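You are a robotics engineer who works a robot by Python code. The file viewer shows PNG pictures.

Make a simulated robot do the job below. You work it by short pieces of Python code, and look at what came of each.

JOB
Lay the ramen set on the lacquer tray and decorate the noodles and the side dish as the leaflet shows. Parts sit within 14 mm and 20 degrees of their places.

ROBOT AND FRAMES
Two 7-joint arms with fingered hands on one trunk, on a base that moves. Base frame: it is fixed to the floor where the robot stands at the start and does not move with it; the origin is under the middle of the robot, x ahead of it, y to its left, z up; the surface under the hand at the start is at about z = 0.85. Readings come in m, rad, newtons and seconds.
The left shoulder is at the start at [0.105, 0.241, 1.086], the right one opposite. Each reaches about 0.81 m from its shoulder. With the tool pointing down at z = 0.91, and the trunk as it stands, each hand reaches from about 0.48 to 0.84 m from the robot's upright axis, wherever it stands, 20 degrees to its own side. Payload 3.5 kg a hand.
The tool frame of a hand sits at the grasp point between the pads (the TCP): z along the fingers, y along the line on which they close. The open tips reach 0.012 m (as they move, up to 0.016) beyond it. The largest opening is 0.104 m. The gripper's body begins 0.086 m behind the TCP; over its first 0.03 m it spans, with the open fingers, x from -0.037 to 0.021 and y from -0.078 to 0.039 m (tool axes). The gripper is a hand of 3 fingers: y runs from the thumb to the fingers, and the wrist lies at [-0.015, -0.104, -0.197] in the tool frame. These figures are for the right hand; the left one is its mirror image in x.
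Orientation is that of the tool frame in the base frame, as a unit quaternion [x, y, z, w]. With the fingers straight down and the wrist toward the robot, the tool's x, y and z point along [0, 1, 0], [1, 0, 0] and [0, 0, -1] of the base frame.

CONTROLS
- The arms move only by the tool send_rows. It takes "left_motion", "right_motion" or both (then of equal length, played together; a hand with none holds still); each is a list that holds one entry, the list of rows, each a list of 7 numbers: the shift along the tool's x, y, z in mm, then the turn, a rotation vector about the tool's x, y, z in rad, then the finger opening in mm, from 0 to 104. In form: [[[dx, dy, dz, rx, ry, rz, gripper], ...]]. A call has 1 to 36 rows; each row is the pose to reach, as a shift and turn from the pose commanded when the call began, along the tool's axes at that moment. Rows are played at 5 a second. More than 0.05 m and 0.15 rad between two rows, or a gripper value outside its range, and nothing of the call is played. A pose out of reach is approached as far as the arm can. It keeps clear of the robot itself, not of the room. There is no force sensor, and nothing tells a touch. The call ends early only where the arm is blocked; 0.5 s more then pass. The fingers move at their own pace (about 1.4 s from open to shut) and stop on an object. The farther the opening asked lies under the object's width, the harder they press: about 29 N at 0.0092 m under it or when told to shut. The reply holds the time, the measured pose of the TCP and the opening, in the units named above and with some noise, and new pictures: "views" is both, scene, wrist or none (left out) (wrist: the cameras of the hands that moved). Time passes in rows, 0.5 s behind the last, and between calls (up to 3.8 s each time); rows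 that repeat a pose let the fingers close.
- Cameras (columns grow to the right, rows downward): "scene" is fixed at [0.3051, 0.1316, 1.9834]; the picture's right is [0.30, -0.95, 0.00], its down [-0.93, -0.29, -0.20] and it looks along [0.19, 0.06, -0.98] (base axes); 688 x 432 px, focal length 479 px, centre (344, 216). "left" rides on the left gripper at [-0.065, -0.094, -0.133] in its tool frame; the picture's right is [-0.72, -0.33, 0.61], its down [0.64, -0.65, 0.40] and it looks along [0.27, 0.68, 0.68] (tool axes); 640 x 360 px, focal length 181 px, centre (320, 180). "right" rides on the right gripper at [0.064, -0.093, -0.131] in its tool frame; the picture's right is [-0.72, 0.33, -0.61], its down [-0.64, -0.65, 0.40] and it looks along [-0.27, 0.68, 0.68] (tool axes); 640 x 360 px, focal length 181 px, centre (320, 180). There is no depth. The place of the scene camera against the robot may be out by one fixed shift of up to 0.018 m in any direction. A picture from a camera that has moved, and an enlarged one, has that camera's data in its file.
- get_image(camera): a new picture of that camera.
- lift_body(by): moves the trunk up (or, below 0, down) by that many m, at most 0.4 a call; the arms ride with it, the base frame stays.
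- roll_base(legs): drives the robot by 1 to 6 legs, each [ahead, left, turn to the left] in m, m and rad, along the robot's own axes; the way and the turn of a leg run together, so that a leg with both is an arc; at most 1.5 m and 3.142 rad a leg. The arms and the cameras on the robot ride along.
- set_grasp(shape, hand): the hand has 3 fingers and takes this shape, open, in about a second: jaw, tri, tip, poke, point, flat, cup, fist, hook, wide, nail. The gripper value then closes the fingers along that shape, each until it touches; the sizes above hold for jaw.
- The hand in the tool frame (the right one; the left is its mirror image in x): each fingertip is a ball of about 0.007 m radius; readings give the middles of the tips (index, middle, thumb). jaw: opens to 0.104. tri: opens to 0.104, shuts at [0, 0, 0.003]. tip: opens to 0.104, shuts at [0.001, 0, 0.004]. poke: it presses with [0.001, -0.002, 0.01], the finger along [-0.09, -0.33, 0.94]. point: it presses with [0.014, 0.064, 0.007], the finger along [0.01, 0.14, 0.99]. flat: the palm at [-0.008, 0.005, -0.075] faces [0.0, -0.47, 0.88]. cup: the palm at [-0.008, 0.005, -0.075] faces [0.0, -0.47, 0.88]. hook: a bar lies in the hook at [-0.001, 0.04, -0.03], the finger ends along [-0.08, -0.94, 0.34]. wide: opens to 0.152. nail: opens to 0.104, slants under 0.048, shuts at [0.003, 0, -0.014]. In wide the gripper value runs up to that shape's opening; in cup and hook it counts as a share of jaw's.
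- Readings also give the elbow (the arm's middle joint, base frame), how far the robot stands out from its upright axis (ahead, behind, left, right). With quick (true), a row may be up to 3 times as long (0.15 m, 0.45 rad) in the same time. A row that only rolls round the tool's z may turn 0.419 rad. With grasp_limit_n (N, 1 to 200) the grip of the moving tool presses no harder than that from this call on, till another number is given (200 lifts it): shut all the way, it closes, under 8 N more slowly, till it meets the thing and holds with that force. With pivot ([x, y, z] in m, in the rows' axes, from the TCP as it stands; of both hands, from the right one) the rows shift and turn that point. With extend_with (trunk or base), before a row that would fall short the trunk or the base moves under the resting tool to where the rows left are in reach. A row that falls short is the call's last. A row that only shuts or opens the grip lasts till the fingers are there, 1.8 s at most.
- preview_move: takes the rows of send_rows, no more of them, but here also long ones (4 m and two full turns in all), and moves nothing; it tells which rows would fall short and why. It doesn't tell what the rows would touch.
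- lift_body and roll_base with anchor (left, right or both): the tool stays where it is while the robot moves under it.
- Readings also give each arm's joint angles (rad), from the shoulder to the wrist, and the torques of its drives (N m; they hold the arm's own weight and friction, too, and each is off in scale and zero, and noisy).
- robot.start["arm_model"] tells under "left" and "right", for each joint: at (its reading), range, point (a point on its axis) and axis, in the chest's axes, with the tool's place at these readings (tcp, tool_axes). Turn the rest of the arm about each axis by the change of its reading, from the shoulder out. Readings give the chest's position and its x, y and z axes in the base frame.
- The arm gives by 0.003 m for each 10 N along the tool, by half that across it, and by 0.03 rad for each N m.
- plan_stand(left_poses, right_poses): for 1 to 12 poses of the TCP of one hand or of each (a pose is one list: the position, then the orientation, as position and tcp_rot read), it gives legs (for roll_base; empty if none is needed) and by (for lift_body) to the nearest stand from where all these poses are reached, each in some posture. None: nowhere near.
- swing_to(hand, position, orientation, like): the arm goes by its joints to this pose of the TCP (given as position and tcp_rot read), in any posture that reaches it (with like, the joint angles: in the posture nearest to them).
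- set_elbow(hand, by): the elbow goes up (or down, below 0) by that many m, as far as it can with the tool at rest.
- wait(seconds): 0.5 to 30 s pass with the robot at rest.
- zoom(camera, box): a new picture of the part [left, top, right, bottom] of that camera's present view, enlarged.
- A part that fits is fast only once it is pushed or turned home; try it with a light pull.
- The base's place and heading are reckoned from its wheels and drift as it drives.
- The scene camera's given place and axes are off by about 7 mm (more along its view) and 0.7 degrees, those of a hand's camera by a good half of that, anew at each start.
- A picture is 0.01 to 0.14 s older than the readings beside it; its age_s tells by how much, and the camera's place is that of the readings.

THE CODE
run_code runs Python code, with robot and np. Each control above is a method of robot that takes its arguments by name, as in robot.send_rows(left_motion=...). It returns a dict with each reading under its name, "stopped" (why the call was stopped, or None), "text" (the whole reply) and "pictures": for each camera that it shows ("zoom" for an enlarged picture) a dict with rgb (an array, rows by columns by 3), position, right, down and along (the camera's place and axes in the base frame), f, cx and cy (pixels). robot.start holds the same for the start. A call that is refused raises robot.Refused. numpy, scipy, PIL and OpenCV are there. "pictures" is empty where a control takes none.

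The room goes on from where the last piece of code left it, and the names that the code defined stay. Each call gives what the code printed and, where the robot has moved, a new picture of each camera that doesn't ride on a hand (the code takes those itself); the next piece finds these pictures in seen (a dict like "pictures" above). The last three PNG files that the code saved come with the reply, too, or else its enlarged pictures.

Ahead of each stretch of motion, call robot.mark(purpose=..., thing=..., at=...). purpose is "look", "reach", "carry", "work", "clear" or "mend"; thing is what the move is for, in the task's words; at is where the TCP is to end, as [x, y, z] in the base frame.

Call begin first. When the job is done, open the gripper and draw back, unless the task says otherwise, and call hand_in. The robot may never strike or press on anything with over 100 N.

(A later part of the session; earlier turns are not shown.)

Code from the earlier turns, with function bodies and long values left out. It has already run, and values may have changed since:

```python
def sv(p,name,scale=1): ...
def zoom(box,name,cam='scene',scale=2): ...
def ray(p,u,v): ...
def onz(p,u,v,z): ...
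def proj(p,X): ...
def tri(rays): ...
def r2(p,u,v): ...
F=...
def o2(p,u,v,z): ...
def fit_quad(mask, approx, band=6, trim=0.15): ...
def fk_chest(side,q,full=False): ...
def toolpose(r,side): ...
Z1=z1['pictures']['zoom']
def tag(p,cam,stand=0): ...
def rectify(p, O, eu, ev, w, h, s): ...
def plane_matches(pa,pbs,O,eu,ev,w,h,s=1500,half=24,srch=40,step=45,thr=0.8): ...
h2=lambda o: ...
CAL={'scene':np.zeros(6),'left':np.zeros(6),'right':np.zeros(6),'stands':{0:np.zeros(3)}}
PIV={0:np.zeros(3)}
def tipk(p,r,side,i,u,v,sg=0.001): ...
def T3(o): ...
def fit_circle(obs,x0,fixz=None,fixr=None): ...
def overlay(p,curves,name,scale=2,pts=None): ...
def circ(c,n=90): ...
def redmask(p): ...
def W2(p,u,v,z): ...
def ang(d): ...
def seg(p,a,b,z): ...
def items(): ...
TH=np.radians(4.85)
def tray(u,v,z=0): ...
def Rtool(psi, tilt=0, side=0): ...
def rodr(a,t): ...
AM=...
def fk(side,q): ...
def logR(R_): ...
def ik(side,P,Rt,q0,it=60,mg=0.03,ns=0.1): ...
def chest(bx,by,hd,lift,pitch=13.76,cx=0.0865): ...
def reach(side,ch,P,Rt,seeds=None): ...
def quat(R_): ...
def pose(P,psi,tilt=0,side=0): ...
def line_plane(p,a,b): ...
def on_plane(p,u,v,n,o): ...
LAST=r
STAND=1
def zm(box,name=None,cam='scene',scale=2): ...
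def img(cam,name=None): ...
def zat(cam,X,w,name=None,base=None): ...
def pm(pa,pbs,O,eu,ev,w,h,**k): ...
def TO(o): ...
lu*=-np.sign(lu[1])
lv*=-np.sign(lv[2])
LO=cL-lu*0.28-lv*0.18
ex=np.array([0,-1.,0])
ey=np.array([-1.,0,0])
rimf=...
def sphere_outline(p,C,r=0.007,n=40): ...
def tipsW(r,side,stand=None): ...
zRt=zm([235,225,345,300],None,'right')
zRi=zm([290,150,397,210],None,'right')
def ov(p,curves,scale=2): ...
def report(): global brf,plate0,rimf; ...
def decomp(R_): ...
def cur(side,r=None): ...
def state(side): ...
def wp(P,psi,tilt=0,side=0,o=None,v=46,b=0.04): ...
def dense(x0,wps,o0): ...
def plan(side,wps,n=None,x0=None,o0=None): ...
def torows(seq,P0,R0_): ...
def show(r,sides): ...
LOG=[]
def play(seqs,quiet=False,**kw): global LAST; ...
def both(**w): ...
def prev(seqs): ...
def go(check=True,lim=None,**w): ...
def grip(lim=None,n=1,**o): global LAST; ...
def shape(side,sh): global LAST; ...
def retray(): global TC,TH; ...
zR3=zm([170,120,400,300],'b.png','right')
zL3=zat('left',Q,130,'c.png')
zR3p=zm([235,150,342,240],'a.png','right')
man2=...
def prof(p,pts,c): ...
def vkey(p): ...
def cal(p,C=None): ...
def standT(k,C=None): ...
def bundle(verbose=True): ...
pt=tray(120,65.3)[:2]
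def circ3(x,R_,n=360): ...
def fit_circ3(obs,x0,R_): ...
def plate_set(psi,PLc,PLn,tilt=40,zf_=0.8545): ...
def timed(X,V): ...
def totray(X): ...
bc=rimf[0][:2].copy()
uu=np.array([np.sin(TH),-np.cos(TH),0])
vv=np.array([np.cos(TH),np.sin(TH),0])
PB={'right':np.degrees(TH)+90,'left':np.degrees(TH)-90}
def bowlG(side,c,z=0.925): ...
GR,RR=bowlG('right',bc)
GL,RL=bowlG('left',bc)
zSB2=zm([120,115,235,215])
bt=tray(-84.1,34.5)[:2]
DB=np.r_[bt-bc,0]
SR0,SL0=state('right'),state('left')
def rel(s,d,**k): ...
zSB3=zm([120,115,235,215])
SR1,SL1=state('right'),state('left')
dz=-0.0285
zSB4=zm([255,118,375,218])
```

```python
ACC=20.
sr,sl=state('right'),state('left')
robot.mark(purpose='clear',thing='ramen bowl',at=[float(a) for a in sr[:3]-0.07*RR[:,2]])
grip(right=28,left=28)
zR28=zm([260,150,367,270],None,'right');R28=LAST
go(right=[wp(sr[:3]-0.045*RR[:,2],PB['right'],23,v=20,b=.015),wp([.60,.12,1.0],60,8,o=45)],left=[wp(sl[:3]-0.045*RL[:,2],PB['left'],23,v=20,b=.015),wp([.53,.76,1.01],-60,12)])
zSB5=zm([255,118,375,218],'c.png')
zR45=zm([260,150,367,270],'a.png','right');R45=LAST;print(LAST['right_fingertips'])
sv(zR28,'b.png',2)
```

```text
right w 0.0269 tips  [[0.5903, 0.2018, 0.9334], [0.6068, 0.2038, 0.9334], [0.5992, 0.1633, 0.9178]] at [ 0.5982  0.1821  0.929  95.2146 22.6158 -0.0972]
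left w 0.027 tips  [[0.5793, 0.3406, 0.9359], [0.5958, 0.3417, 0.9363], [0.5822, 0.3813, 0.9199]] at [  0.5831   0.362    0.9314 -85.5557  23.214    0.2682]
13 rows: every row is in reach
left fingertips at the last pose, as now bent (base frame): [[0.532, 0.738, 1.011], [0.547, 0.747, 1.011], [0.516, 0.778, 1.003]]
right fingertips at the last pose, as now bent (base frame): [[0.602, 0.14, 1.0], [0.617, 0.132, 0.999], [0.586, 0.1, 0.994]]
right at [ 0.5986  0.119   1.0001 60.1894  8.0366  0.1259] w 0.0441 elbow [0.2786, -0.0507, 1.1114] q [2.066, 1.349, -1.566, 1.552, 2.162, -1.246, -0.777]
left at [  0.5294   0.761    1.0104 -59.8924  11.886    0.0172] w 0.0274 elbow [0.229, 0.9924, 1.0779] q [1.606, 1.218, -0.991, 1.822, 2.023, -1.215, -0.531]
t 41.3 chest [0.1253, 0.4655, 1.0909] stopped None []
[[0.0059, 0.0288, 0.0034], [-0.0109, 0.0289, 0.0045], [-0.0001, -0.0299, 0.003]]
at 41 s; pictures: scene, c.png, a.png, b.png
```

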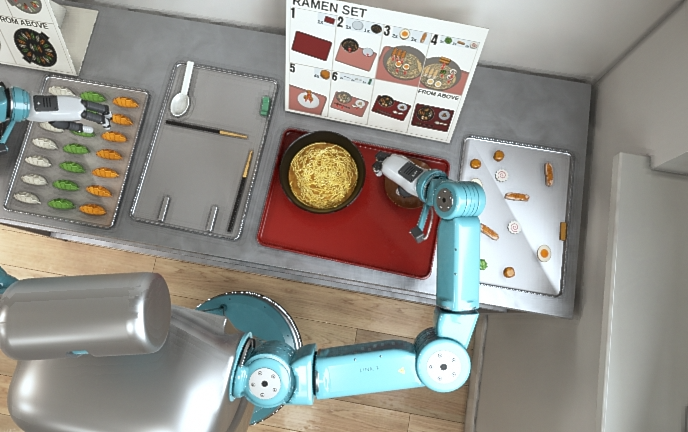

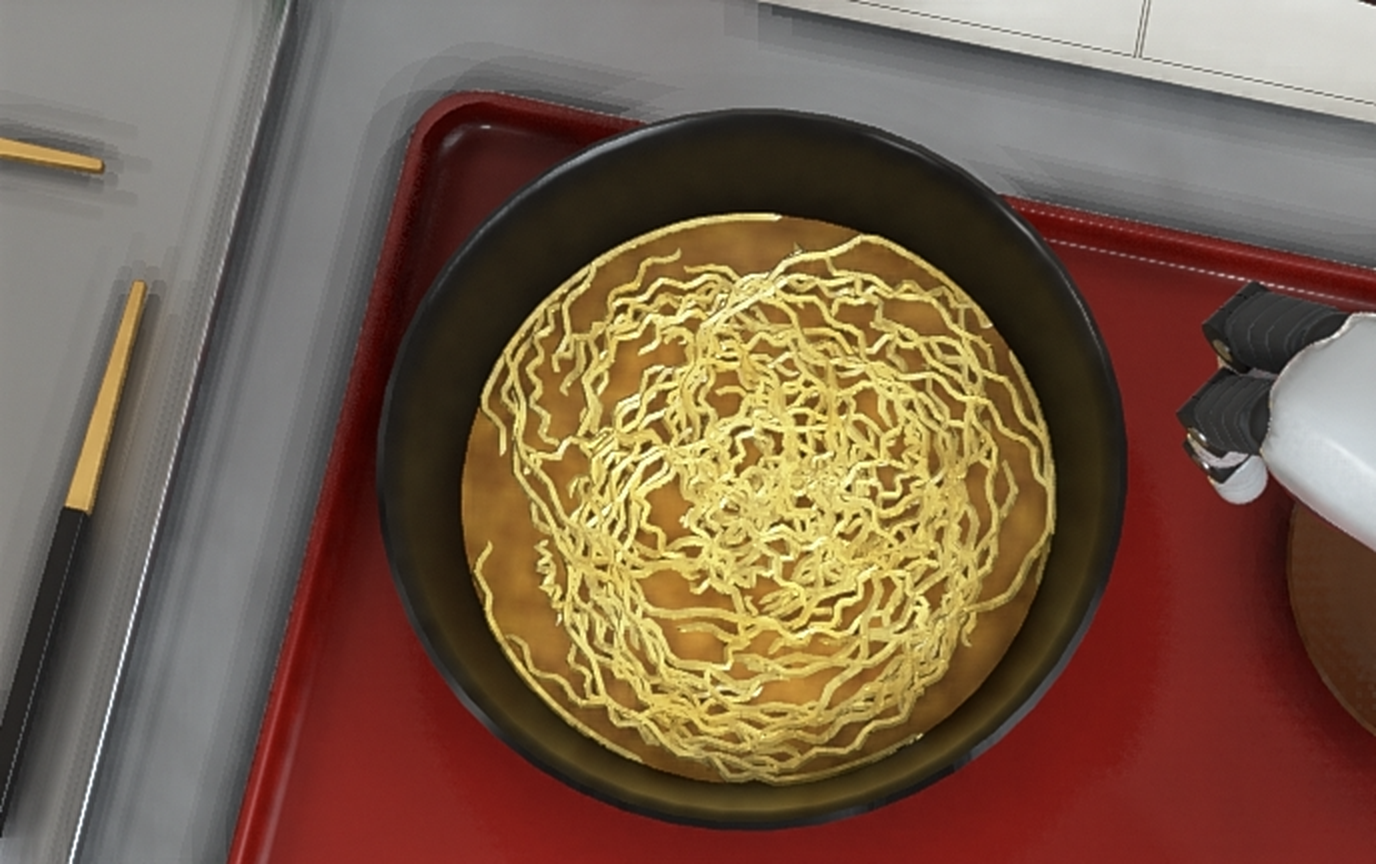

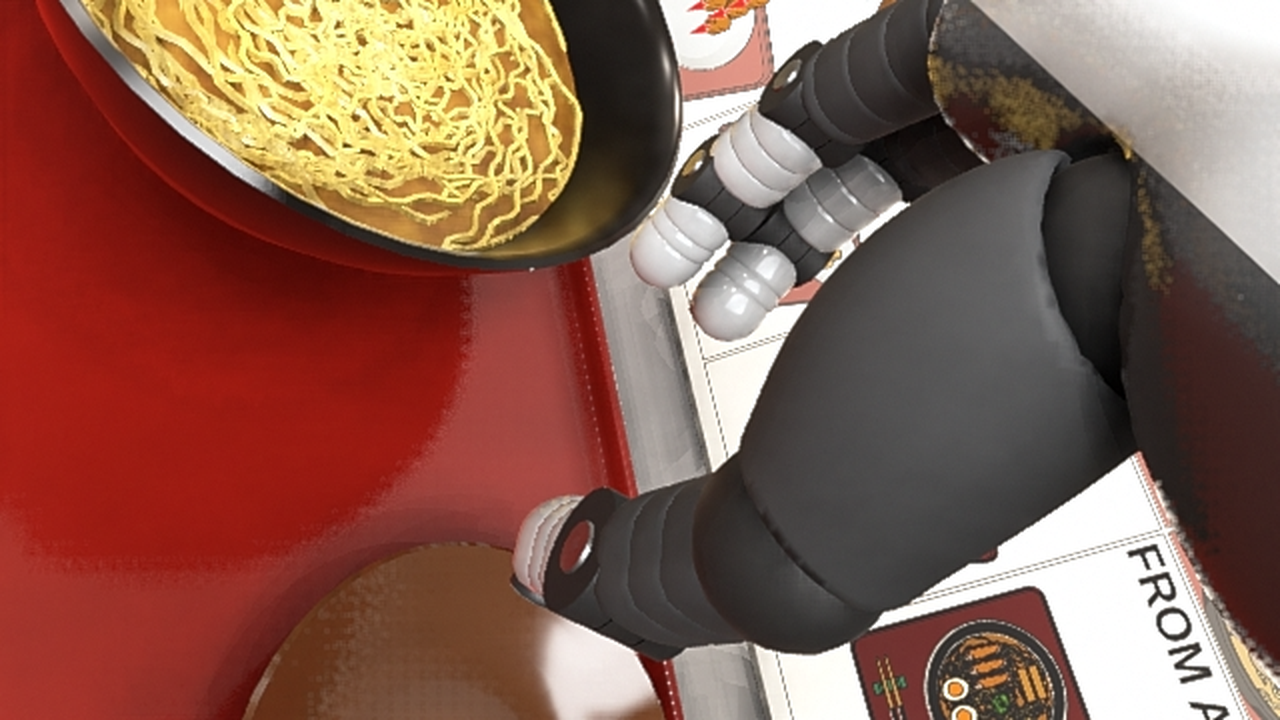

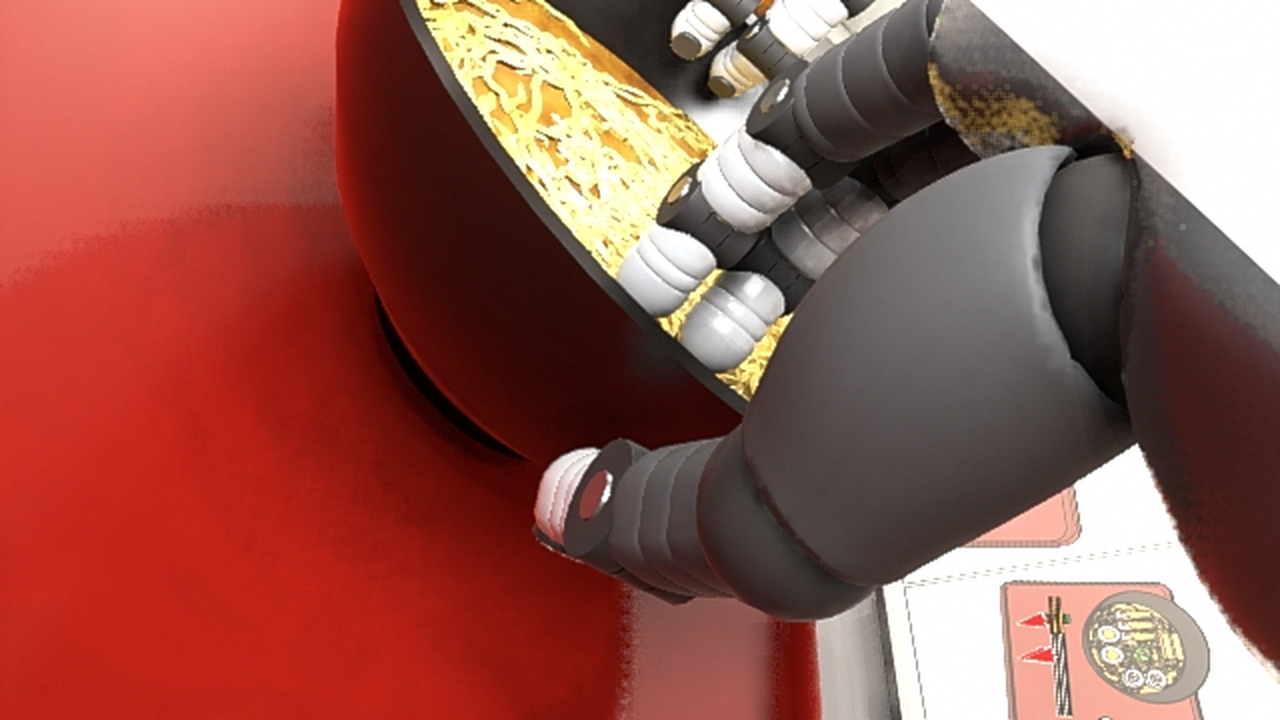

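```python
zLb5=zat('left',[.6,.3,.92],200,'a.png')
zR45b=zm([150,80,360,230],'b.png','right')
b1=fit_circle([(zSB5,[(377,450),(760,108),(1128,465),(750,830)])],[.59,.27,.94,.098],fixz=0.9416);b2=fit_circle([(zSB5,[(461,495),(755,212),(1056,500),(760,786)])],[.59,.27,.94,.08],fixz=0.9135)
print(b1,b2,totray(b1[0]),totray(b2[0]))
def in_tool(p,r,u,v,xp,side='right'):
    P,Rt=toolpose(r,side);Rw,tw=standT(p['stand']);P=Rw@P+tw;Rt=Rw@Rt
    o,d=ray(cal(p),u/2,v/2);o=Rt.T@(o-P);d=Rt.T@d;return o+d*(xp-o[0])/d[0]
def tool_uv(p,r,side='right'):
    P,Rt=toolpose(r,side);Rw,tw=standT(p['stand']);return 2*proj(cal(p),(P+np.array(r[side+'_fingertips'])@Rt.T)@Rw.T+tw)
for nm,p,r,uv in [('28',zR28,R28,[(682,188),(776,97),(596,493)]),('45',zR45,R45,[(693,162),(786,76),(577,545)])]:
    print(nm,r['right_fingertips'],in_tool(p,r,*uv[0],.0165),in_tool(p,r,*uv[1],.019),in_tool(p,r,*uv[2],.0115),tool_uv(p,r).round())
class FR(dict): pass
r1={'right_position':[0.4905,0.3033,1.1698],'right_tcp_rot':[0.678,0.735,-0.001,0.001]}
print('104',in_tool(zRi,r1,450,213,.0165),in_tool(zRi,r1,590,130,.019),in_tool(zRt,r1,688,305,.0115))
print('21',in_tool(zR3p,LOG[1],880,270,.0165),in_tool(zR3p,LOG[1],1008,140,.019),in_tool(zR3p,LOG[1],789,638,.0115))
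P,Rt=toolpose(LOG[1],'right');Rw,tw=standT(1);P=Rw@P+tw;Rt=Rw@Rt
for nm,a,b in [('thumbIP',(729,437),(906,268)),('idxDIP',(773,255),(640,278)),('idxPIP',(838,190),(683,194))]:
    X,e=T3([(zR3,*a),(zL3,*b)]);print(nm,Rt.T@(X-P),np.round(e,4))
IT=items()
for k,v in IT.items(): print(k,v[0],round(v[1],1),round(v[2],4))
```

```text
(array([0.5919, 0.2731, 0.9416, 0.0986]), np.float64(8.71737994753291e-05)) (array([0.5914, 0.2726, 0.9135, 0.0801]), np.float64(4.4077607553344444e-05)) [-83.4727  35.4311] [-82.9747  34.899 ]
28 [[0.0061, 0.0205, 0.0038], [-0.0105, 0.0209, 0.004], [0.0007, -0.0216, 0.0031]] [ 0.0165  0.0324 -0.0084] [ 0.019   0.0375 -0.0337] [ 0.0115 -0.0305 -0.0161] [[660. 295.]
 [725. 348.]
 [598. 510.]]
45 [[0.0059, 0.0288, 0.0034], [-0.0109, 0.0289, 0.0045], [-0.0001, -0.0299, 0.003]] [ 0.0165  0.0385 -0.0091] [ 0.019   0.0415 -0.035 ] [ 0.0115 -0.0387 -0.0181] [[675. 261.]
 [735. 317.]
 [578. 561.]]
104 [ 0.0165  0.046  -0.0171] [ 0.019   0.0357 -0.0418] [ 0.0115 -0.055  -0.0222]
21 [ 0.0165  0.0229 -0.0132] [ 0.019   0.0296 -0.0376] [ 0.0115 -0.0324 -0.0218]
thumbIP [ 0.0098 -0.0297 -0.0179] [0.0001 0.0001]
idxDIP [ 0.0156  0.0252 -0.0107] [0.0001 0.0001]
idxPIP [ 0.0179  0.0327 -0.0351] [0.0001 0.0001]
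chA [ 0.7675 -0.2468  0.858 ] 14.6 0.0607
chB [ 0.6895 -0.1853  0.858 ] 101.7 0.0602
chC [ 0.5863 -0.1375  0.858 ] -106.7 0.0598
egg1 [ 0.6834 -0.082   0.868 ] 14.9 0.0414
egg2 [ 0.5723 -0.2737  0.868 ] 15.1 0.0411
men1 [ 0.5462 -0.0778  0.859 ] 31.8 0.0423
men2 [ 0.6396 -0.3088  0.859 ] 9.3 0.0436
nar1 [ 0.7322 -0.1383  0.859 ] 146.1 0.03
nar2 [ 0.6155 -0.1963  0.859 ] -136.8 0.03
scal [ 0.5064 -0.1425  0.858 ] 0 0.026
k1 [ 0.7411 -0.069   0.861 ] 0 0.026
k2 [ 0.7774 -0.1189  0.861 ] 0 0.026
k3 [ 0.4925 -0.0976  0.861 ] 0 0.026
k4 [ 0.5065 -0.2072  0.861 ] 0 0.026
rest [0.7354 0.4732 0.863 ] 10.4 0.0476
stickA [0.6356 0.5948 0.857 ] -84.4 0.2102
spoon [0.7181 0.6828 0.87  ] 6.2 0.1496
stickB [0.581  0.4657 0.857 ] 5.0 0.0698
at 41 s; pictures: a.png, b.png
```

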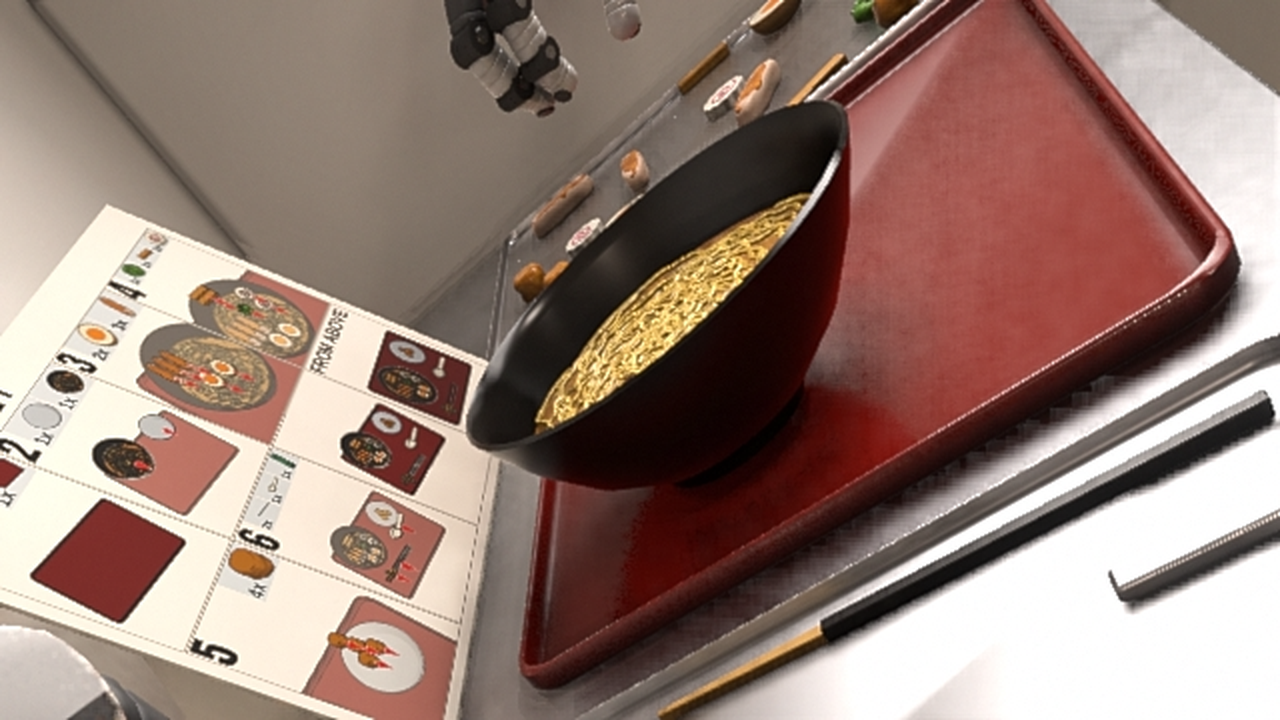

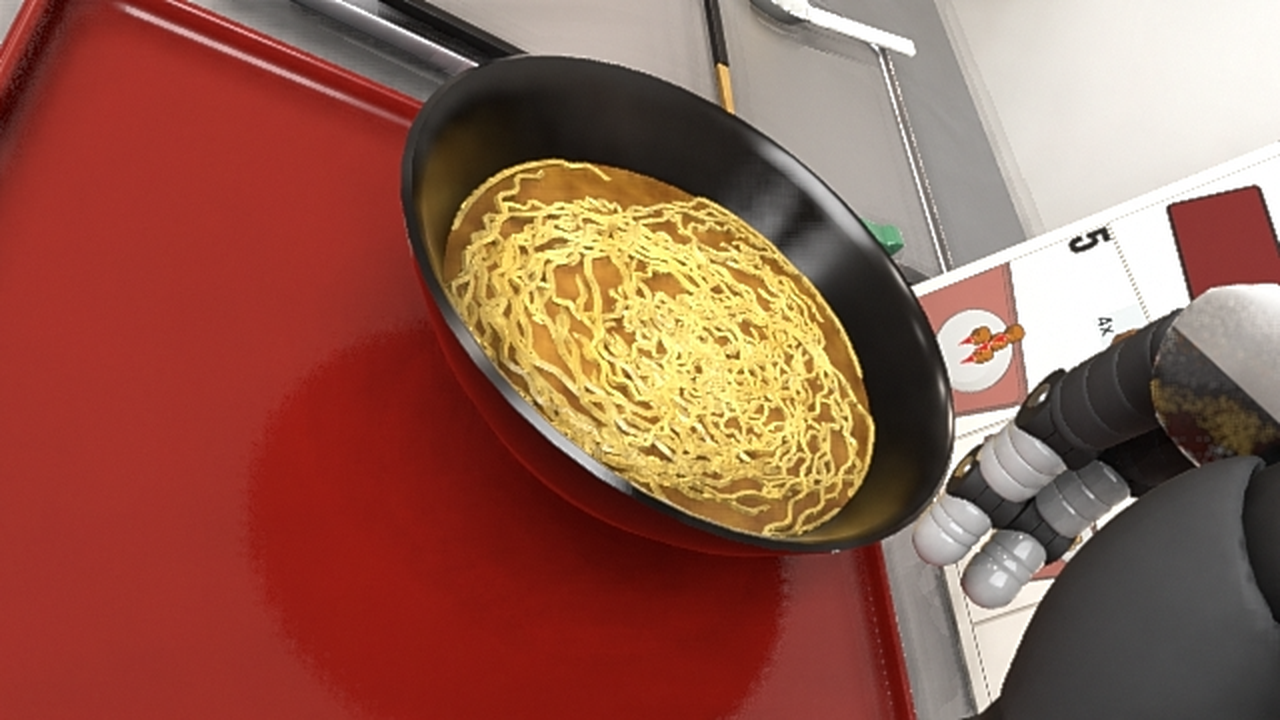

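```python
def hand_spheres(w,sh='jaw'):
    # mm, tool frame with z up from the ball centres; w = opening
    f=lambda a:np.interp(w,[5,21,45,65,104],a);y=w/2+7;S_=[]
    def chain(pts):
        for (a,ra),(b,rb) in zip(pts[:-1],pts[1:]):
            for t in np.linspace(0,1,5): S_.append(np.r_[np.array(a)*(1-t)+np.array(b)*t,ra*(1-t)+rb*t])
    d,p,t=f([9,7.8,7,4.5,-2]),f([18,15.3,10,4,-8]),f([11,10.7,6.5,2,-6])
    if sh=='jaw':
        chain([((6,y,0),7),((8,y+d,15),7.8),((9.5,y+p,39),8.5)]);chain([((-11,y,0),7),((-12.5,y+d,15),7.8),((-15,y+p,39),8.5)])
    else: chain([((0,y,0),7),((3,y+d,15),7.8),((7,y+p,39),8.5)])
    chain([((0,-y,0),7),((0,-y-t,21),8.7),((0,-y-t+4,48),10)])
    return np.array(S_)
SH={'ch':('cap',21,9.5,12),'egg':('ell',20.6,15.6,17.5),'nar':('ell',15,15,9),'men':('box',21.7,5.6,8),'scal':('ell',12.5,12.5,12)}
def outline(kind,c,a,n=72):
    t_,A,B,H=SH[kind];t=np.linspace(0,2*np.pi,n,endpoint=False)
    if t_=='ell': P=np.c_[A*np.cos(t),B*np.sin(t)]
    elif t_=='cap': P=np.c_[B*np.cos(t)+A*np.sign(np.cos(t)),B*np.sin(t)];P=np.r_[P,np.c_[np.linspace(-A,A,14),np.full(14,B)],np.c_[np.linspace(-A,A,14),np.full(14,-B)]]
    else:
        s=np.linspace(-1,1,15);P=np.r_[np.c_[A*s,B+0*s],np.c_[A*s,-B+0*s],np.c_[A+0*s,B*s],np.c_[-A+0*s,B*s]]
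    a=np.radians(a);return P@np.array([[np.cos(a),np.sin(a)],[-np.sin(a),np.cos(a)]])+c
# bowl frame here: X = v (ahead), Y = -u (left); angles as psi relative to the tray
def B_(u,v): return np.array([v,-u],float)
def clear(kind,c,a,psi,h,placed,sh='jaw',extra=5):
    O=outline(kind,np.zeros(2),a);ey_=np.array([np.cos(np.radians(psi)),np.sin(np.radians(psi))]);ex_=np.array([-ey_[1],ey_[0]])
    lx,ly=O@ex_,O@ey_
    def stop(x0,sg):
        m=abs(lx-x0)<7;return (sg*ly[m]+np.sqrt(49-(lx[m]-x0)**2)).max()
    xo=2.0 if sh=='jaw' else 0
    yf=max(stop(6+xo,1),stop(-11+xo,1)) if sh=='jaw' else stop(0,1);yt=stop(xo,-1)
    w=yf+yt-14;S_=hand_spheres(w+extra,sh);XY=c+np.outer(S_[:,0]+xo,ex_)+np.outer(S_[:,1]+(yf-yt)/2,ey_);Z=S_[:,2]+h;r=np.linalg.norm(XY,axis=1)
    d=np.array([13.5,29.]);t=np.clip(((r-80)*d[0]+Z*d[1])/(d@d),0,1);dw=np.hypot(r-80-t*d[0],Z-t*d[1])*np.where((r<80+0.466*Z)|(Z>29),1,-1)-S_[:,3]
    dn=99
    for k2,c2,a2 in placed:
        O2=outline(k2,c2,a2);dd=np.sqrt(((XY[:,None]-O2[None])**2).sum(2).min(1))
        dn=min(dn,(np.hypot(dd,np.maximum(0,Z-SH[k2][3]))-S_[:,3]).min())
    return dw.min(),dn,w
NOM={'c1':('ch',(-56.6,3),0),'c2':('ch',(-36.9,3),0),'c3':('ch',(-16.9,3),0),'e1':('egg',(-19,-52),0),'e2':('egg',(18,-52),0),'m1':('men',(-1,63.4),90),'m2':('men',(-1,47.2),90),'n1':('nar',(55,18),0),'n2':('nar',(55,-18),0),'s':('scal',(13.75,4),0)}
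TG={'c1':(-54,1.5),'c2':(-33.5,2),'c3':(-13,2),'e1':(-19,-50),'e2':(18.5,-49),'m1':(-1,61.5),'m2':(-1,45.5),'n1':(52,18),'n2':(52,-16.5),'s':(15.5,4)}
HH={'ch':8.5,'egg':13.5,'nar':8.5,'men':8.5,'scal':8.5}
def table(order,psis=range(-180,180,15)):
    placed=[]
    for k in order:
        kind,_,a=NOM[k];c=B_(*TG[k])
        for sh in ('jaw','tip'):
            ps=[p for p in psis if kind in('egg','nar','scal') or p%90==0]
            rs=[(p,clear(kind,c,a,p,HH[kind],placed,sh)) for p in ps]
            print(k,sh,' '.join('%d:%.0f/%.0f'%(p,r[0],min(r[1],20)) for p,r in rs if min(r[:2])>-1.5))
        placed.append((kind,c,a))
table(['e1','e2','c1','c2','c3','m1','m2','n2','n1','s']);print()
table(['c1','c2','c3','e1','e2','n1','n2'])
```

```text
e1 jaw -135:2/20 -120:7/20 -105:12/20 -90:12/20 -75:8/20 -60:4/20 -45:0/20 30:2/20 45:7/20 60:12/20 75:9/20 90:6/20 105:1/20
e1 tip -165:-1/20 -150:3/20 -135:8/20 -120:14/20 -105:16/20 -90:11/20 -75:7/20 -60:3/20 -45:-1/20 15:-1/20 30:3/20 45:8/20 60:14/20 75:15/20 90:10/20 105:5/20 120:1/20
e2 jaw -45:11/-1 -30:6/6 -15:1/14 150:-1/-1
e2 tip -135:0/2 -45:9/0 -30:4/8 -15:0/16 45:0/1 135:8/1 150:3/8 165:-1/16
c1 jaw -180:3/4 -90:1/14 0:3/15 90:1/20
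c1 tip -180:7/10 -90:1/20 0:7/13 90:2/20
c2 jaw -90:19/1 90:19/1
c2 tip -90:20/1 90:20/1
c3 jaw -90:38/1 0:29/-0 90:37/1
c3 tip -90:38/1 90:39/1
m1 jaw -90:1/20 90:-1/13
m1 tip -90:6/20 90:6/20
m2 jaw -90:14/2
m2 tip -90:19/6 90:19/5
n2 jaw -180:4/1 -165:0/8 -15:9/1 0:11/8 15:6/16 30:3/20 45:-0/17
n2 tip -180:8/12 -165:4/18 -150:-0/20 -15:14/3 0:9/10 15:5/18 30:2/20 45:-1/20 165:14/5
n1 jaw 45:8/0 60:4/7 75:0/5
n1 tip -135:5/2 -120:1/6 45:6/2 60:3/6 75:-0/10 135:-1/2
s jaw -180:41/0 -165:40/-1 -15:35/1 0:37/-1
s tip -165:43/0 -150:40/-0 -30:37/-0 -15:39/1 15:44/-1 30:41/-1 150:37/1 165:39/-0

c1 jaw -180:3/20 -90:1/20 0:3/20 90:1/20
c1 tip -180:7/20 -90:1/20 0:7/20 90:2/20
c2 jaw -180:19/4 -90:19/1 0:17/5 90:19/1
c2 tip -180:21/11 -90:20/1 0:21/11 90:20/1
c3 jaw -180:31/4 -90:38/1 0:29/5 90:37/1
c3 tip -180:30/11 -90:38/1 0:30/11 90:39/1
e1 jaw -120:7/1 -105:12/8 -90:12/13 -75:8/7 -60:4/0 75:9/1 90:6/7 105:1/13
e1 tip -120:14/3 -105:16/9 -90:11/16 -75:7/14 -60:3/8 -45:-1/1 60:14/3 75:15/10 90:10/16 105:5/14 120:1/8
e2 jaw -45:11/-1 -30:6/6 -15:1/14 150:-1/-1
e2 tip -135:0/-0 -45:9/0 -30:4/8 -15:0/16 45:0/-0 135:8/1 150:3/8 165:-1/16
n1 jaw -180:7/17 -165:10/20 -150:5/20 -135:2/20 -15:-1/18 0:2/20 15:6/20 30:11/20 45:8/20 60:4/19 75:0/18 150:0/19 165:3/16
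n1 tip -180:8/20 -165:13/20 -150:10/20 -135:5/20 -120:1/20 -30:1/17 -15:4/19 0:8/20 15:13/20 30:11/20 45:6/20 60:3/20 75:-0/19 135:-1/17 150:1/17 165:4/20
n2 jaw 
n2 tip 45:-1/2
at 41 s; pictures: none, as the robot has not moved
```

```python
BC=(b1[0][:2]+b2[0][:2])/2
def inbowl(u,v,z=0): return np.r_[BC+(u*uu[:2]+v*vv[:2])/1000,z]
T0=np.degrees(TH)
ic=lambda k,z=.866:np.r_[IT[k][0][:2],z]
POS=[('chA',ic('chA'),-75.4,0),('c1',inbowl(-53.5,2,.925),T0-90,0),('chB',ic('chB'),11.7,0),('c3',inbowl(-10.5,2,.925),T0-90,0),('chC',ic('chC'),-106.7,0),('c2',inbowl(-32,2,.925),T0,0),
('egg2',ic('egg2'),-75,0),('e1',inbowl(-19,-50,.93),T0-90,0),('egg1',ic('egg1'),-10,0),('scal',ic('scal'),10,0),('men2',ic('men2'),9.3,-25),('m1',inbowl(0,62,.925),T0+90,-25),('men1',ic('men1'),32,0),('nar1',ic('nar1'),-86,0),('nar2',ic('nar2'),-57,0),('n1',inbowl(52,18,.925),60,0),('k2',ic('k2'),-20,0),('k3',ic('k3'),10,0),('k4',ic('k4'),-20,0),('plate',np.r_[pt,.875],10,0)]
print(Rtool(9.3,0,-25)@np.array([-.015,-.104,-.197]))
def postures(side,ch,P,Rt,n=14,mg=0.02,rng=np.random.default_rng(0)):
    m=AM[side];out=[]
    for i in range(n):
        s=np.array([rng.uniform(1,2.6),rng.uniform(0,1.5),rng.uniform(-2.4,-.5),1.2,rng.uniform(0,2.8),rng.uniform(-1.8,0),rng.uniform(-2.5,2.8)])
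        q,e,pts=ik(side,ch[1].T@(P-ch[0]),ch[1].T@Rt,s,it=50,mg=mg)
        if e<1e-3: out.append((np.minimum(q-m['rg'][:,0],m['rg'][:,1]-q).min(),q,ch[0]+ch[1]@pts[3]))
    return sorted(out,key=lambda a:-a[0])
for stn in [(0.075,0.27,10),(0.07,0.28,18)]:
    ch=chest(*stn,0);print(stn,'shoulder',ch[0]+ch[1]@[.02,-.2405,0])
    for nm,P,psi,sd in POS:
        o=postures('right',ch,P,Rtool(psi,0,sd),n=8)
        print('  ',nm,len(o),*( (round(o[0][0],2),o[0][1].round(2),o[0][2].round(2)) if o else ()))
```

```text
[-0.1139  0.0519  0.1849]
(0.075, 0.27, 10) shoulder [0.2211 0.0515 1.0856]
   chA 8 0.61 [ 1.85  0.99 -1.74  0.93  1.02 -1.4   1.51] [ 0.45 -0.15  1.09]
   c1 6 0.19 [ 2.27 -0.19 -2.13  1.19  2.06 -1.82  2.79] [0.47 0.18 1.2 ]
   chB 7 0.99 [ 0.97  1.52 -0.76  1.52  1.57 -0.89 -0.06] [ 0.31 -0.24  1.07]
   c3 5 0.15 [ 2.25 -0.01 -2.05  1.38  1.94 -1.85  2.86] [0.49 0.13 1.2 ]
   chC 5 0.1 [ 2.26  1.23 -2.2   1.87  1.34 -1.9   2.61] [ 0.39 -0.2   1.12]
   c2 7 0.48 [ 2.29  0.37 -1.94  2.04  1.23 -1.32  1.82] [0.5  0.02 1.21]
   egg2 7 0.53 [ 1.07  1.74 -1.    1.9   0.98 -1.48  1.77] [ 0.26 -0.25  1.12]
   e1 4 0.06 [ 2.44 -0.09 -2.16  1.57  2.17 -1.69  2.94] [0.46 0.14 1.25]
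   egg1 7 0.59 [ 1.53  1.43 -1.34  1.92  1.   -1.13  0.96] [ 0.34 -0.23  1.07]
   scal 8 0.23 [ 1.86  2.13 -1.68  2.29  1.39 -0.9   0.2 ] [ 0.13 -0.24  1.08]
   men2 8 0.81 [ 1.59  1.75 -1.5   1.66  1.16 -0.75 -0.01] [ 0.25 -0.25  1.09]
   m1 8 0.64 [ 1.43  0.66 -0.99  1.87  1.28 -1.22 -0.54] [ 0.49 -0.07  1.01]
   men1 8 0.31 [ 1.23  1.91 -1.21  2.2   1.68 -0.66 -0.11] [ 0.21 -0.25  1.14]
   nar1 6 0.32 [ 1.96  0.95 -1.89  1.3   1.12 -1.68  2.01] [ 0.45 -0.14  1.11]
   nar2 4 0.51 [ 0.98  1.6  -0.83  1.98  0.9  -1.49  1.62] [ 0.3  -0.24  1.09]
   n1 7 0.52 [ 1.52  0.85 -1.08  2.    1.37 -1.26  0.21] [ 0.47 -0.12  1.04]
   k2 8 0.81 [ 1.44  1.14 -1.12  1.42  0.94 -1.2   0.83] [ 0.41 -0.18  1.04]
   k3 7 0.06 [ 1.38  2.14 -1.41  2.45  1.23 -0.67  0.53] [ 0.15 -0.24  1.15]
   k4 8 0.25 [ 2.14  2.18 -1.83  2.26  1.05 -1.18  0.67] [ 0.13 -0.23  1.03]
   plate 8 0.32 [ 1.47  1.22 -1.23  2.19  0.96 -1.28  1.  ] [ 0.39 -0.2   1.05]
(0.07, 0.28, 18) shoulder [0.2451 0.084  1.0856]
   chA 8 0.62 [ 1.84  1.25 -1.71  1.01  0.99 -1.39  1.48] [ 0.45 -0.14  1.09]
   c1 7 0.15 [ 2.41 -0.02 -2.31  1.45  2.18 -1.68  2.85] [0.48 0.19 1.24]
   chB 8 0.81 [ 1.74  1.76 -1.59  1.51  1.7  -0.84 -0.18] [ 0.31 -0.21  1.09]
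   c3 5 0.16 [ 2.5   0.06 -2.41  1.61  2.19 -1.58  2.83] [0.48 0.16 1.26]
   chC 1 0.16 [ 1.02 -0.    0.84  1.94 -1.31 -1.85  0.61] [0.47 0.13 0.88]
   c2 8 0.31 [ 2.37  0.58 -2.05  2.2   1.22 -1.34  1.88] [0.51 0.02 1.22]
   egg2 5 0.55 [ 0.95  2.02 -1.13  1.89  1.1  -1.2   1.81] [ 0.28 -0.2   1.17]
   e1 2 0.02 [ 2.55  0.07 -2.31  1.77  2.23 -1.58  2.98] [0.47 0.16 1.28]
   egg1 7 0.55 [ 1.4   1.7  -1.28  1.96  1.07 -1.01  0.93] [ 0.33 -0.21  1.1 ]
   scal 7 0.27 [-0.26  0.59  1.28  2.24  1.19 -1.73 -0.2 ] [ 0.2  -0.13  0.88]
   men2 8 0.65 [-0.05  0.91  1.01  1.62  0.81 -1.35 -0.6 ] [ 0.29 -0.17  0.92]
   m1 7 0.5 [ 1.57  1.   -1.19  2.02  1.4  -1.04 -0.48] [ 0.49 -0.09  1.05]
   men1 8 0.33 [ 2.29  2.2  -1.88  2.18  1.55 -1.17 -0.25] [ 0.2  -0.2   1.01]
   nar1 5 0.2 [ 1.62  1.23 -1.39  1.4   0.9  -1.81  1.91] [ 0.45 -0.14  1.07]
   nar2 7 0.51 [ 0.97  1.91 -1.03  2.    1.01 -1.23  1.69] [ 0.3  -0.21  1.15]
   n1 8 0.39 [ 1.57  1.16 -1.15  2.12  1.45 -1.15  0.22] [ 0.46 -0.13  1.06]
   k2 8 0.95 [ 1.78  1.42 -1.61  1.49  1.09 -1.04  0.87] [ 0.41 -0.17  1.08]
   k3 8 0.1 [ 1.9   2.41 -1.69  2.41  1.37 -0.94  0.18] [ 0.12 -0.19  1.06]
   k4 8 0.19 [ 1.45  2.38 -1.56  2.21  1.19 -0.69  0.75] [ 0.14 -0.19  1.16]
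   plate 7 0.24 [ 1.45  1.53 -1.25  2.27  1.   -1.16  1.  ] [ 0.38 -0.19  1.08]
at 41 s; pictures: none, as the robot has not moved
```

```python
def roll_to(x,y,hd):
    global LAST,STAND
    x0,y0,h0=LAST['robot x, y, heading'];dh=np.radians(hd)-h0
    v=rodr(np.array([0,0,1.]),-h0-dh/2)@np.array([x-x0,y-y0,0])
    Rw,tw=standT(STAND);old=CAL['stands'][STAND]
    LAST=robot.roll_base(legs=[[float(v[0]),float(v[1]),float(dh)]]);STAND+=1;PIV[STAND]=np.array([x,y,0]);e=Rw@PIV[STAND]+tw-PIV[STAND];CAL['stands'][STAND]=np.array([e[0],e[1],old[2]])
    print(LAST['robot x, y, heading'],LAST['stopped']);show(LAST,['left','right'])
robot.mark(purpose='reach',thing='pork slice',at=[0.7675,-0.2468,0.866])
roll_to(0.065,0.28,8)
Ra=img('right','a.png');La=img('left','b.png')
```

```text
[0.0682, 0.2821, 0.132] None
left at [  0.5388   0.6085   1.0093 -56.7633  11.8777   0.0555] w 0.0274 elbow [0.2233, 0.8237, 1.0755] q [1.604, 1.218, -0.991, 1.824, 2.021, -1.215, -0.529]
right at [ 0.643  -0.0273  1.002  63.254   7.9885  0.1341] w 0.0441 elbow [0.3318, -0.2148, 1.1094] q [2.066, 1.347, -1.564, 1.55, 2.162, -1.248, -0.778]
t 43.2 chest [0.1496, 0.2925, 1.091] stopped None []
at 43 s; pictures: scene, a.png, b.png
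```

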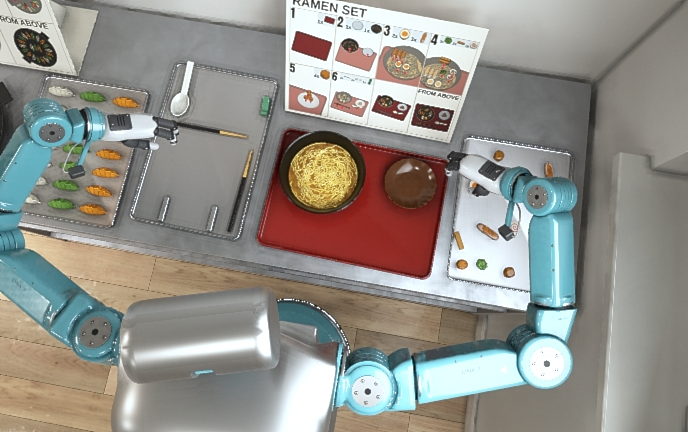

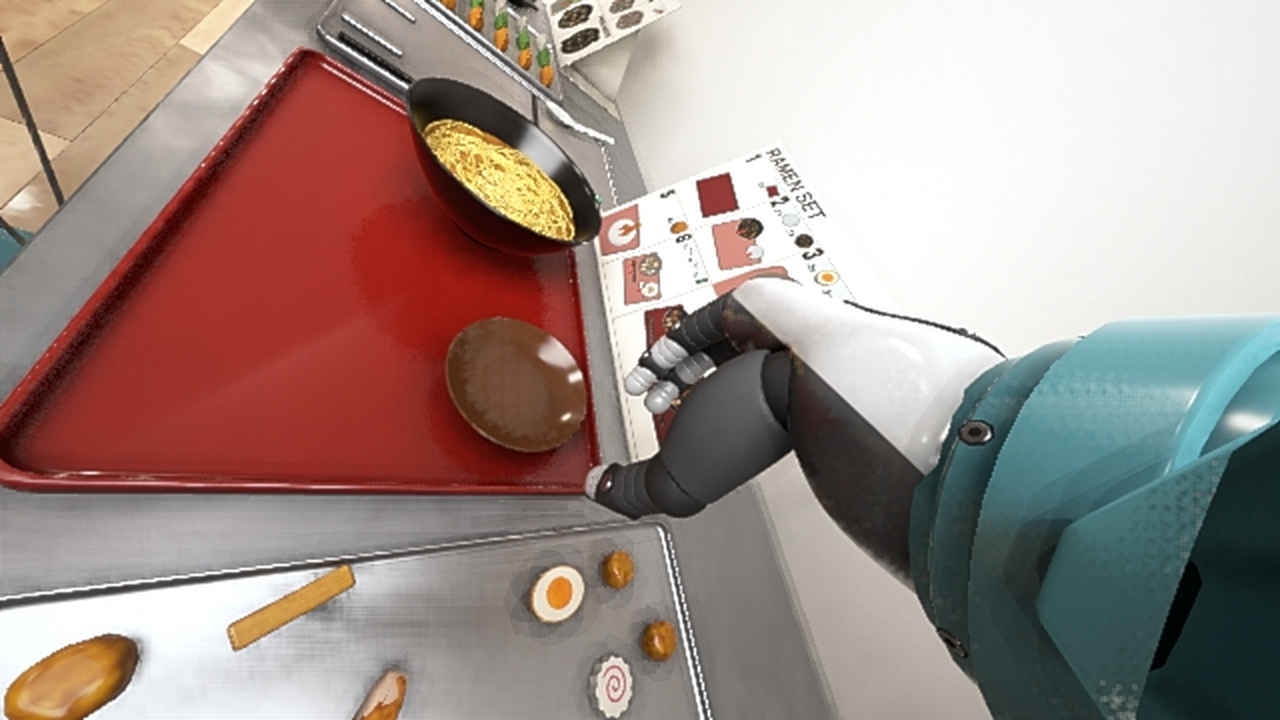

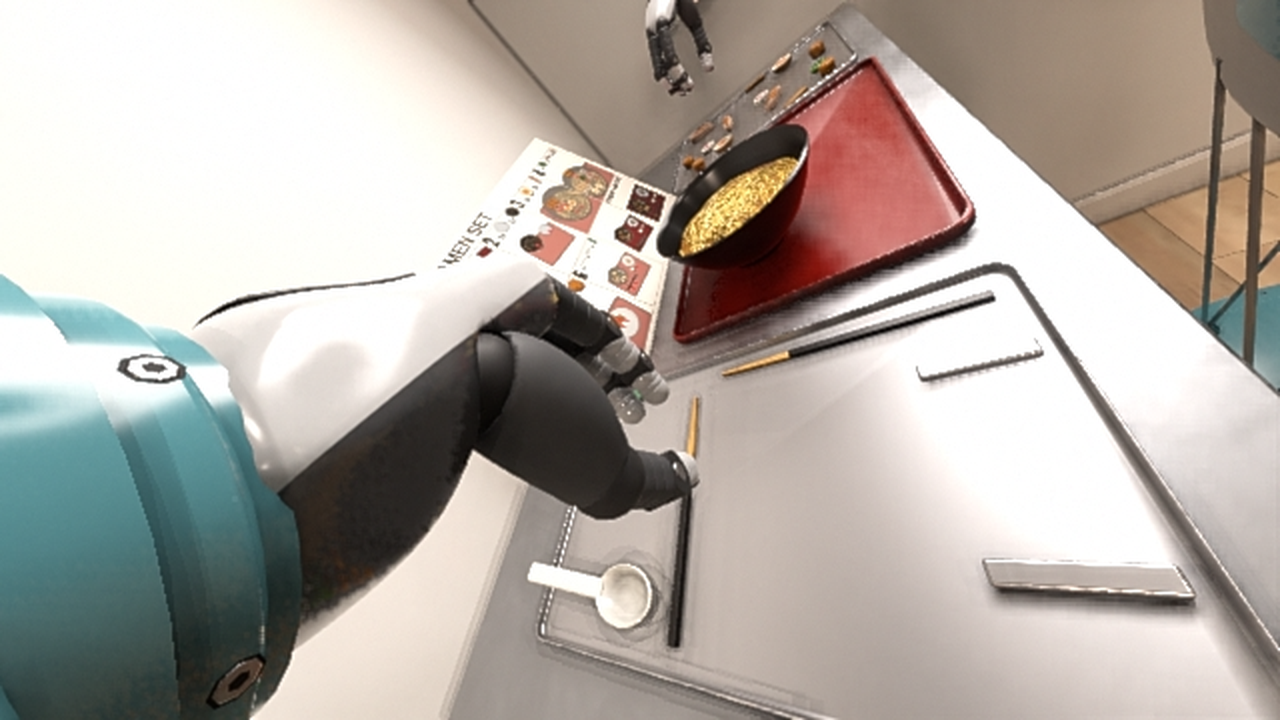

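```python
zRa1=zm([285,65,445,165],None,'right');zLa1=zm([205,60,365,180],None,'left');zRa2=zm([235,265,370,360],'a.png','right');zRa3=zm([90,265,230,345],'b.png','right');zLa2=zm([335,130,520,200],'c.png','left');zLa3=zm([250,265,370,335],None,'left')
M4=pm(Z1,[zRa1,zLa1],LO,lu,lv,0.52,0.38);print(len(M4),[len(o) for o in M4])
M5=pm(zSB5,[zR45b],np.r_[BC+.115,.9126],ex,ey,.23,.23,s=2500,half=25,srch=25,thr=0.55);print(len(M5),np.round([TO(o)[0][2] for o in M5],4))
for X in [T3(F['egg1'])[0],T3(F['nar1'])[0]]: print(2*proj(cal(zRa2),X))
for o in man2[:3]: print(2*proj(cal(zLa2),T3(o)[0]))
```

```text
68 [3, 2, 3, 3, 2, 2, 2, 2, 2, 2, 2, 2, 2, 3, 3, 2, 2, 2, 2, 2, 2, 2, 2, 3, 2, 3, 3, 2, 3, 2, 3, 2, 2, 2, 3, 2, 2, 2, 3, 3, 2, 3, 3, 2, 2, 2, 2, 2, 3, 3, 3, 3, 3, 2, 3, 3, 2, 2, 3, 3, 2, 2, 2, 2, 3, 3, 2, 3]
78 [0.9113 0.9111 0.911  0.9111 0.9111 0.9113 0.9109 0.9109 0.9108 0.9113 0.9111 0.9112 0.9109 0.911  0.9108 0.9116 0.9111 0.9112 0.9108 0.9112 0.9111 0.9111
 0.9106 0.9111 0.9108 0.9113 0.9108 0.9111 0.9114 0.9109 0.911  0.9109 0.9112 0.9113 0.9111 0.9109 0.9112 0.911  0.9109 0.9111 0.9113 0.911  0.9113 0.9113
 0.9112 0.9116 0.9108 0.911  0.911  0.911  0.9111 0.9112 0.9112 0.9106 0.9112 0.911  0.9108 0.911  0.9108 0.9113 0.9108 0.9115 0.9101 0.9108 0.9112 0.9111
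 0.9109 0.9109 0.9113 0.9109 0.911  0.9112 0.9112 0.9114 0.9112 0.9122 0.9112 0.9114]
[478.4799 216.3325]
[683.2728 562.6234]
[ 93.0926 603.9998]
[ 72.3606 818.9172]
[187.1784 522.3318]
at 43 s; pictures: a.png, b.png, c.png
```

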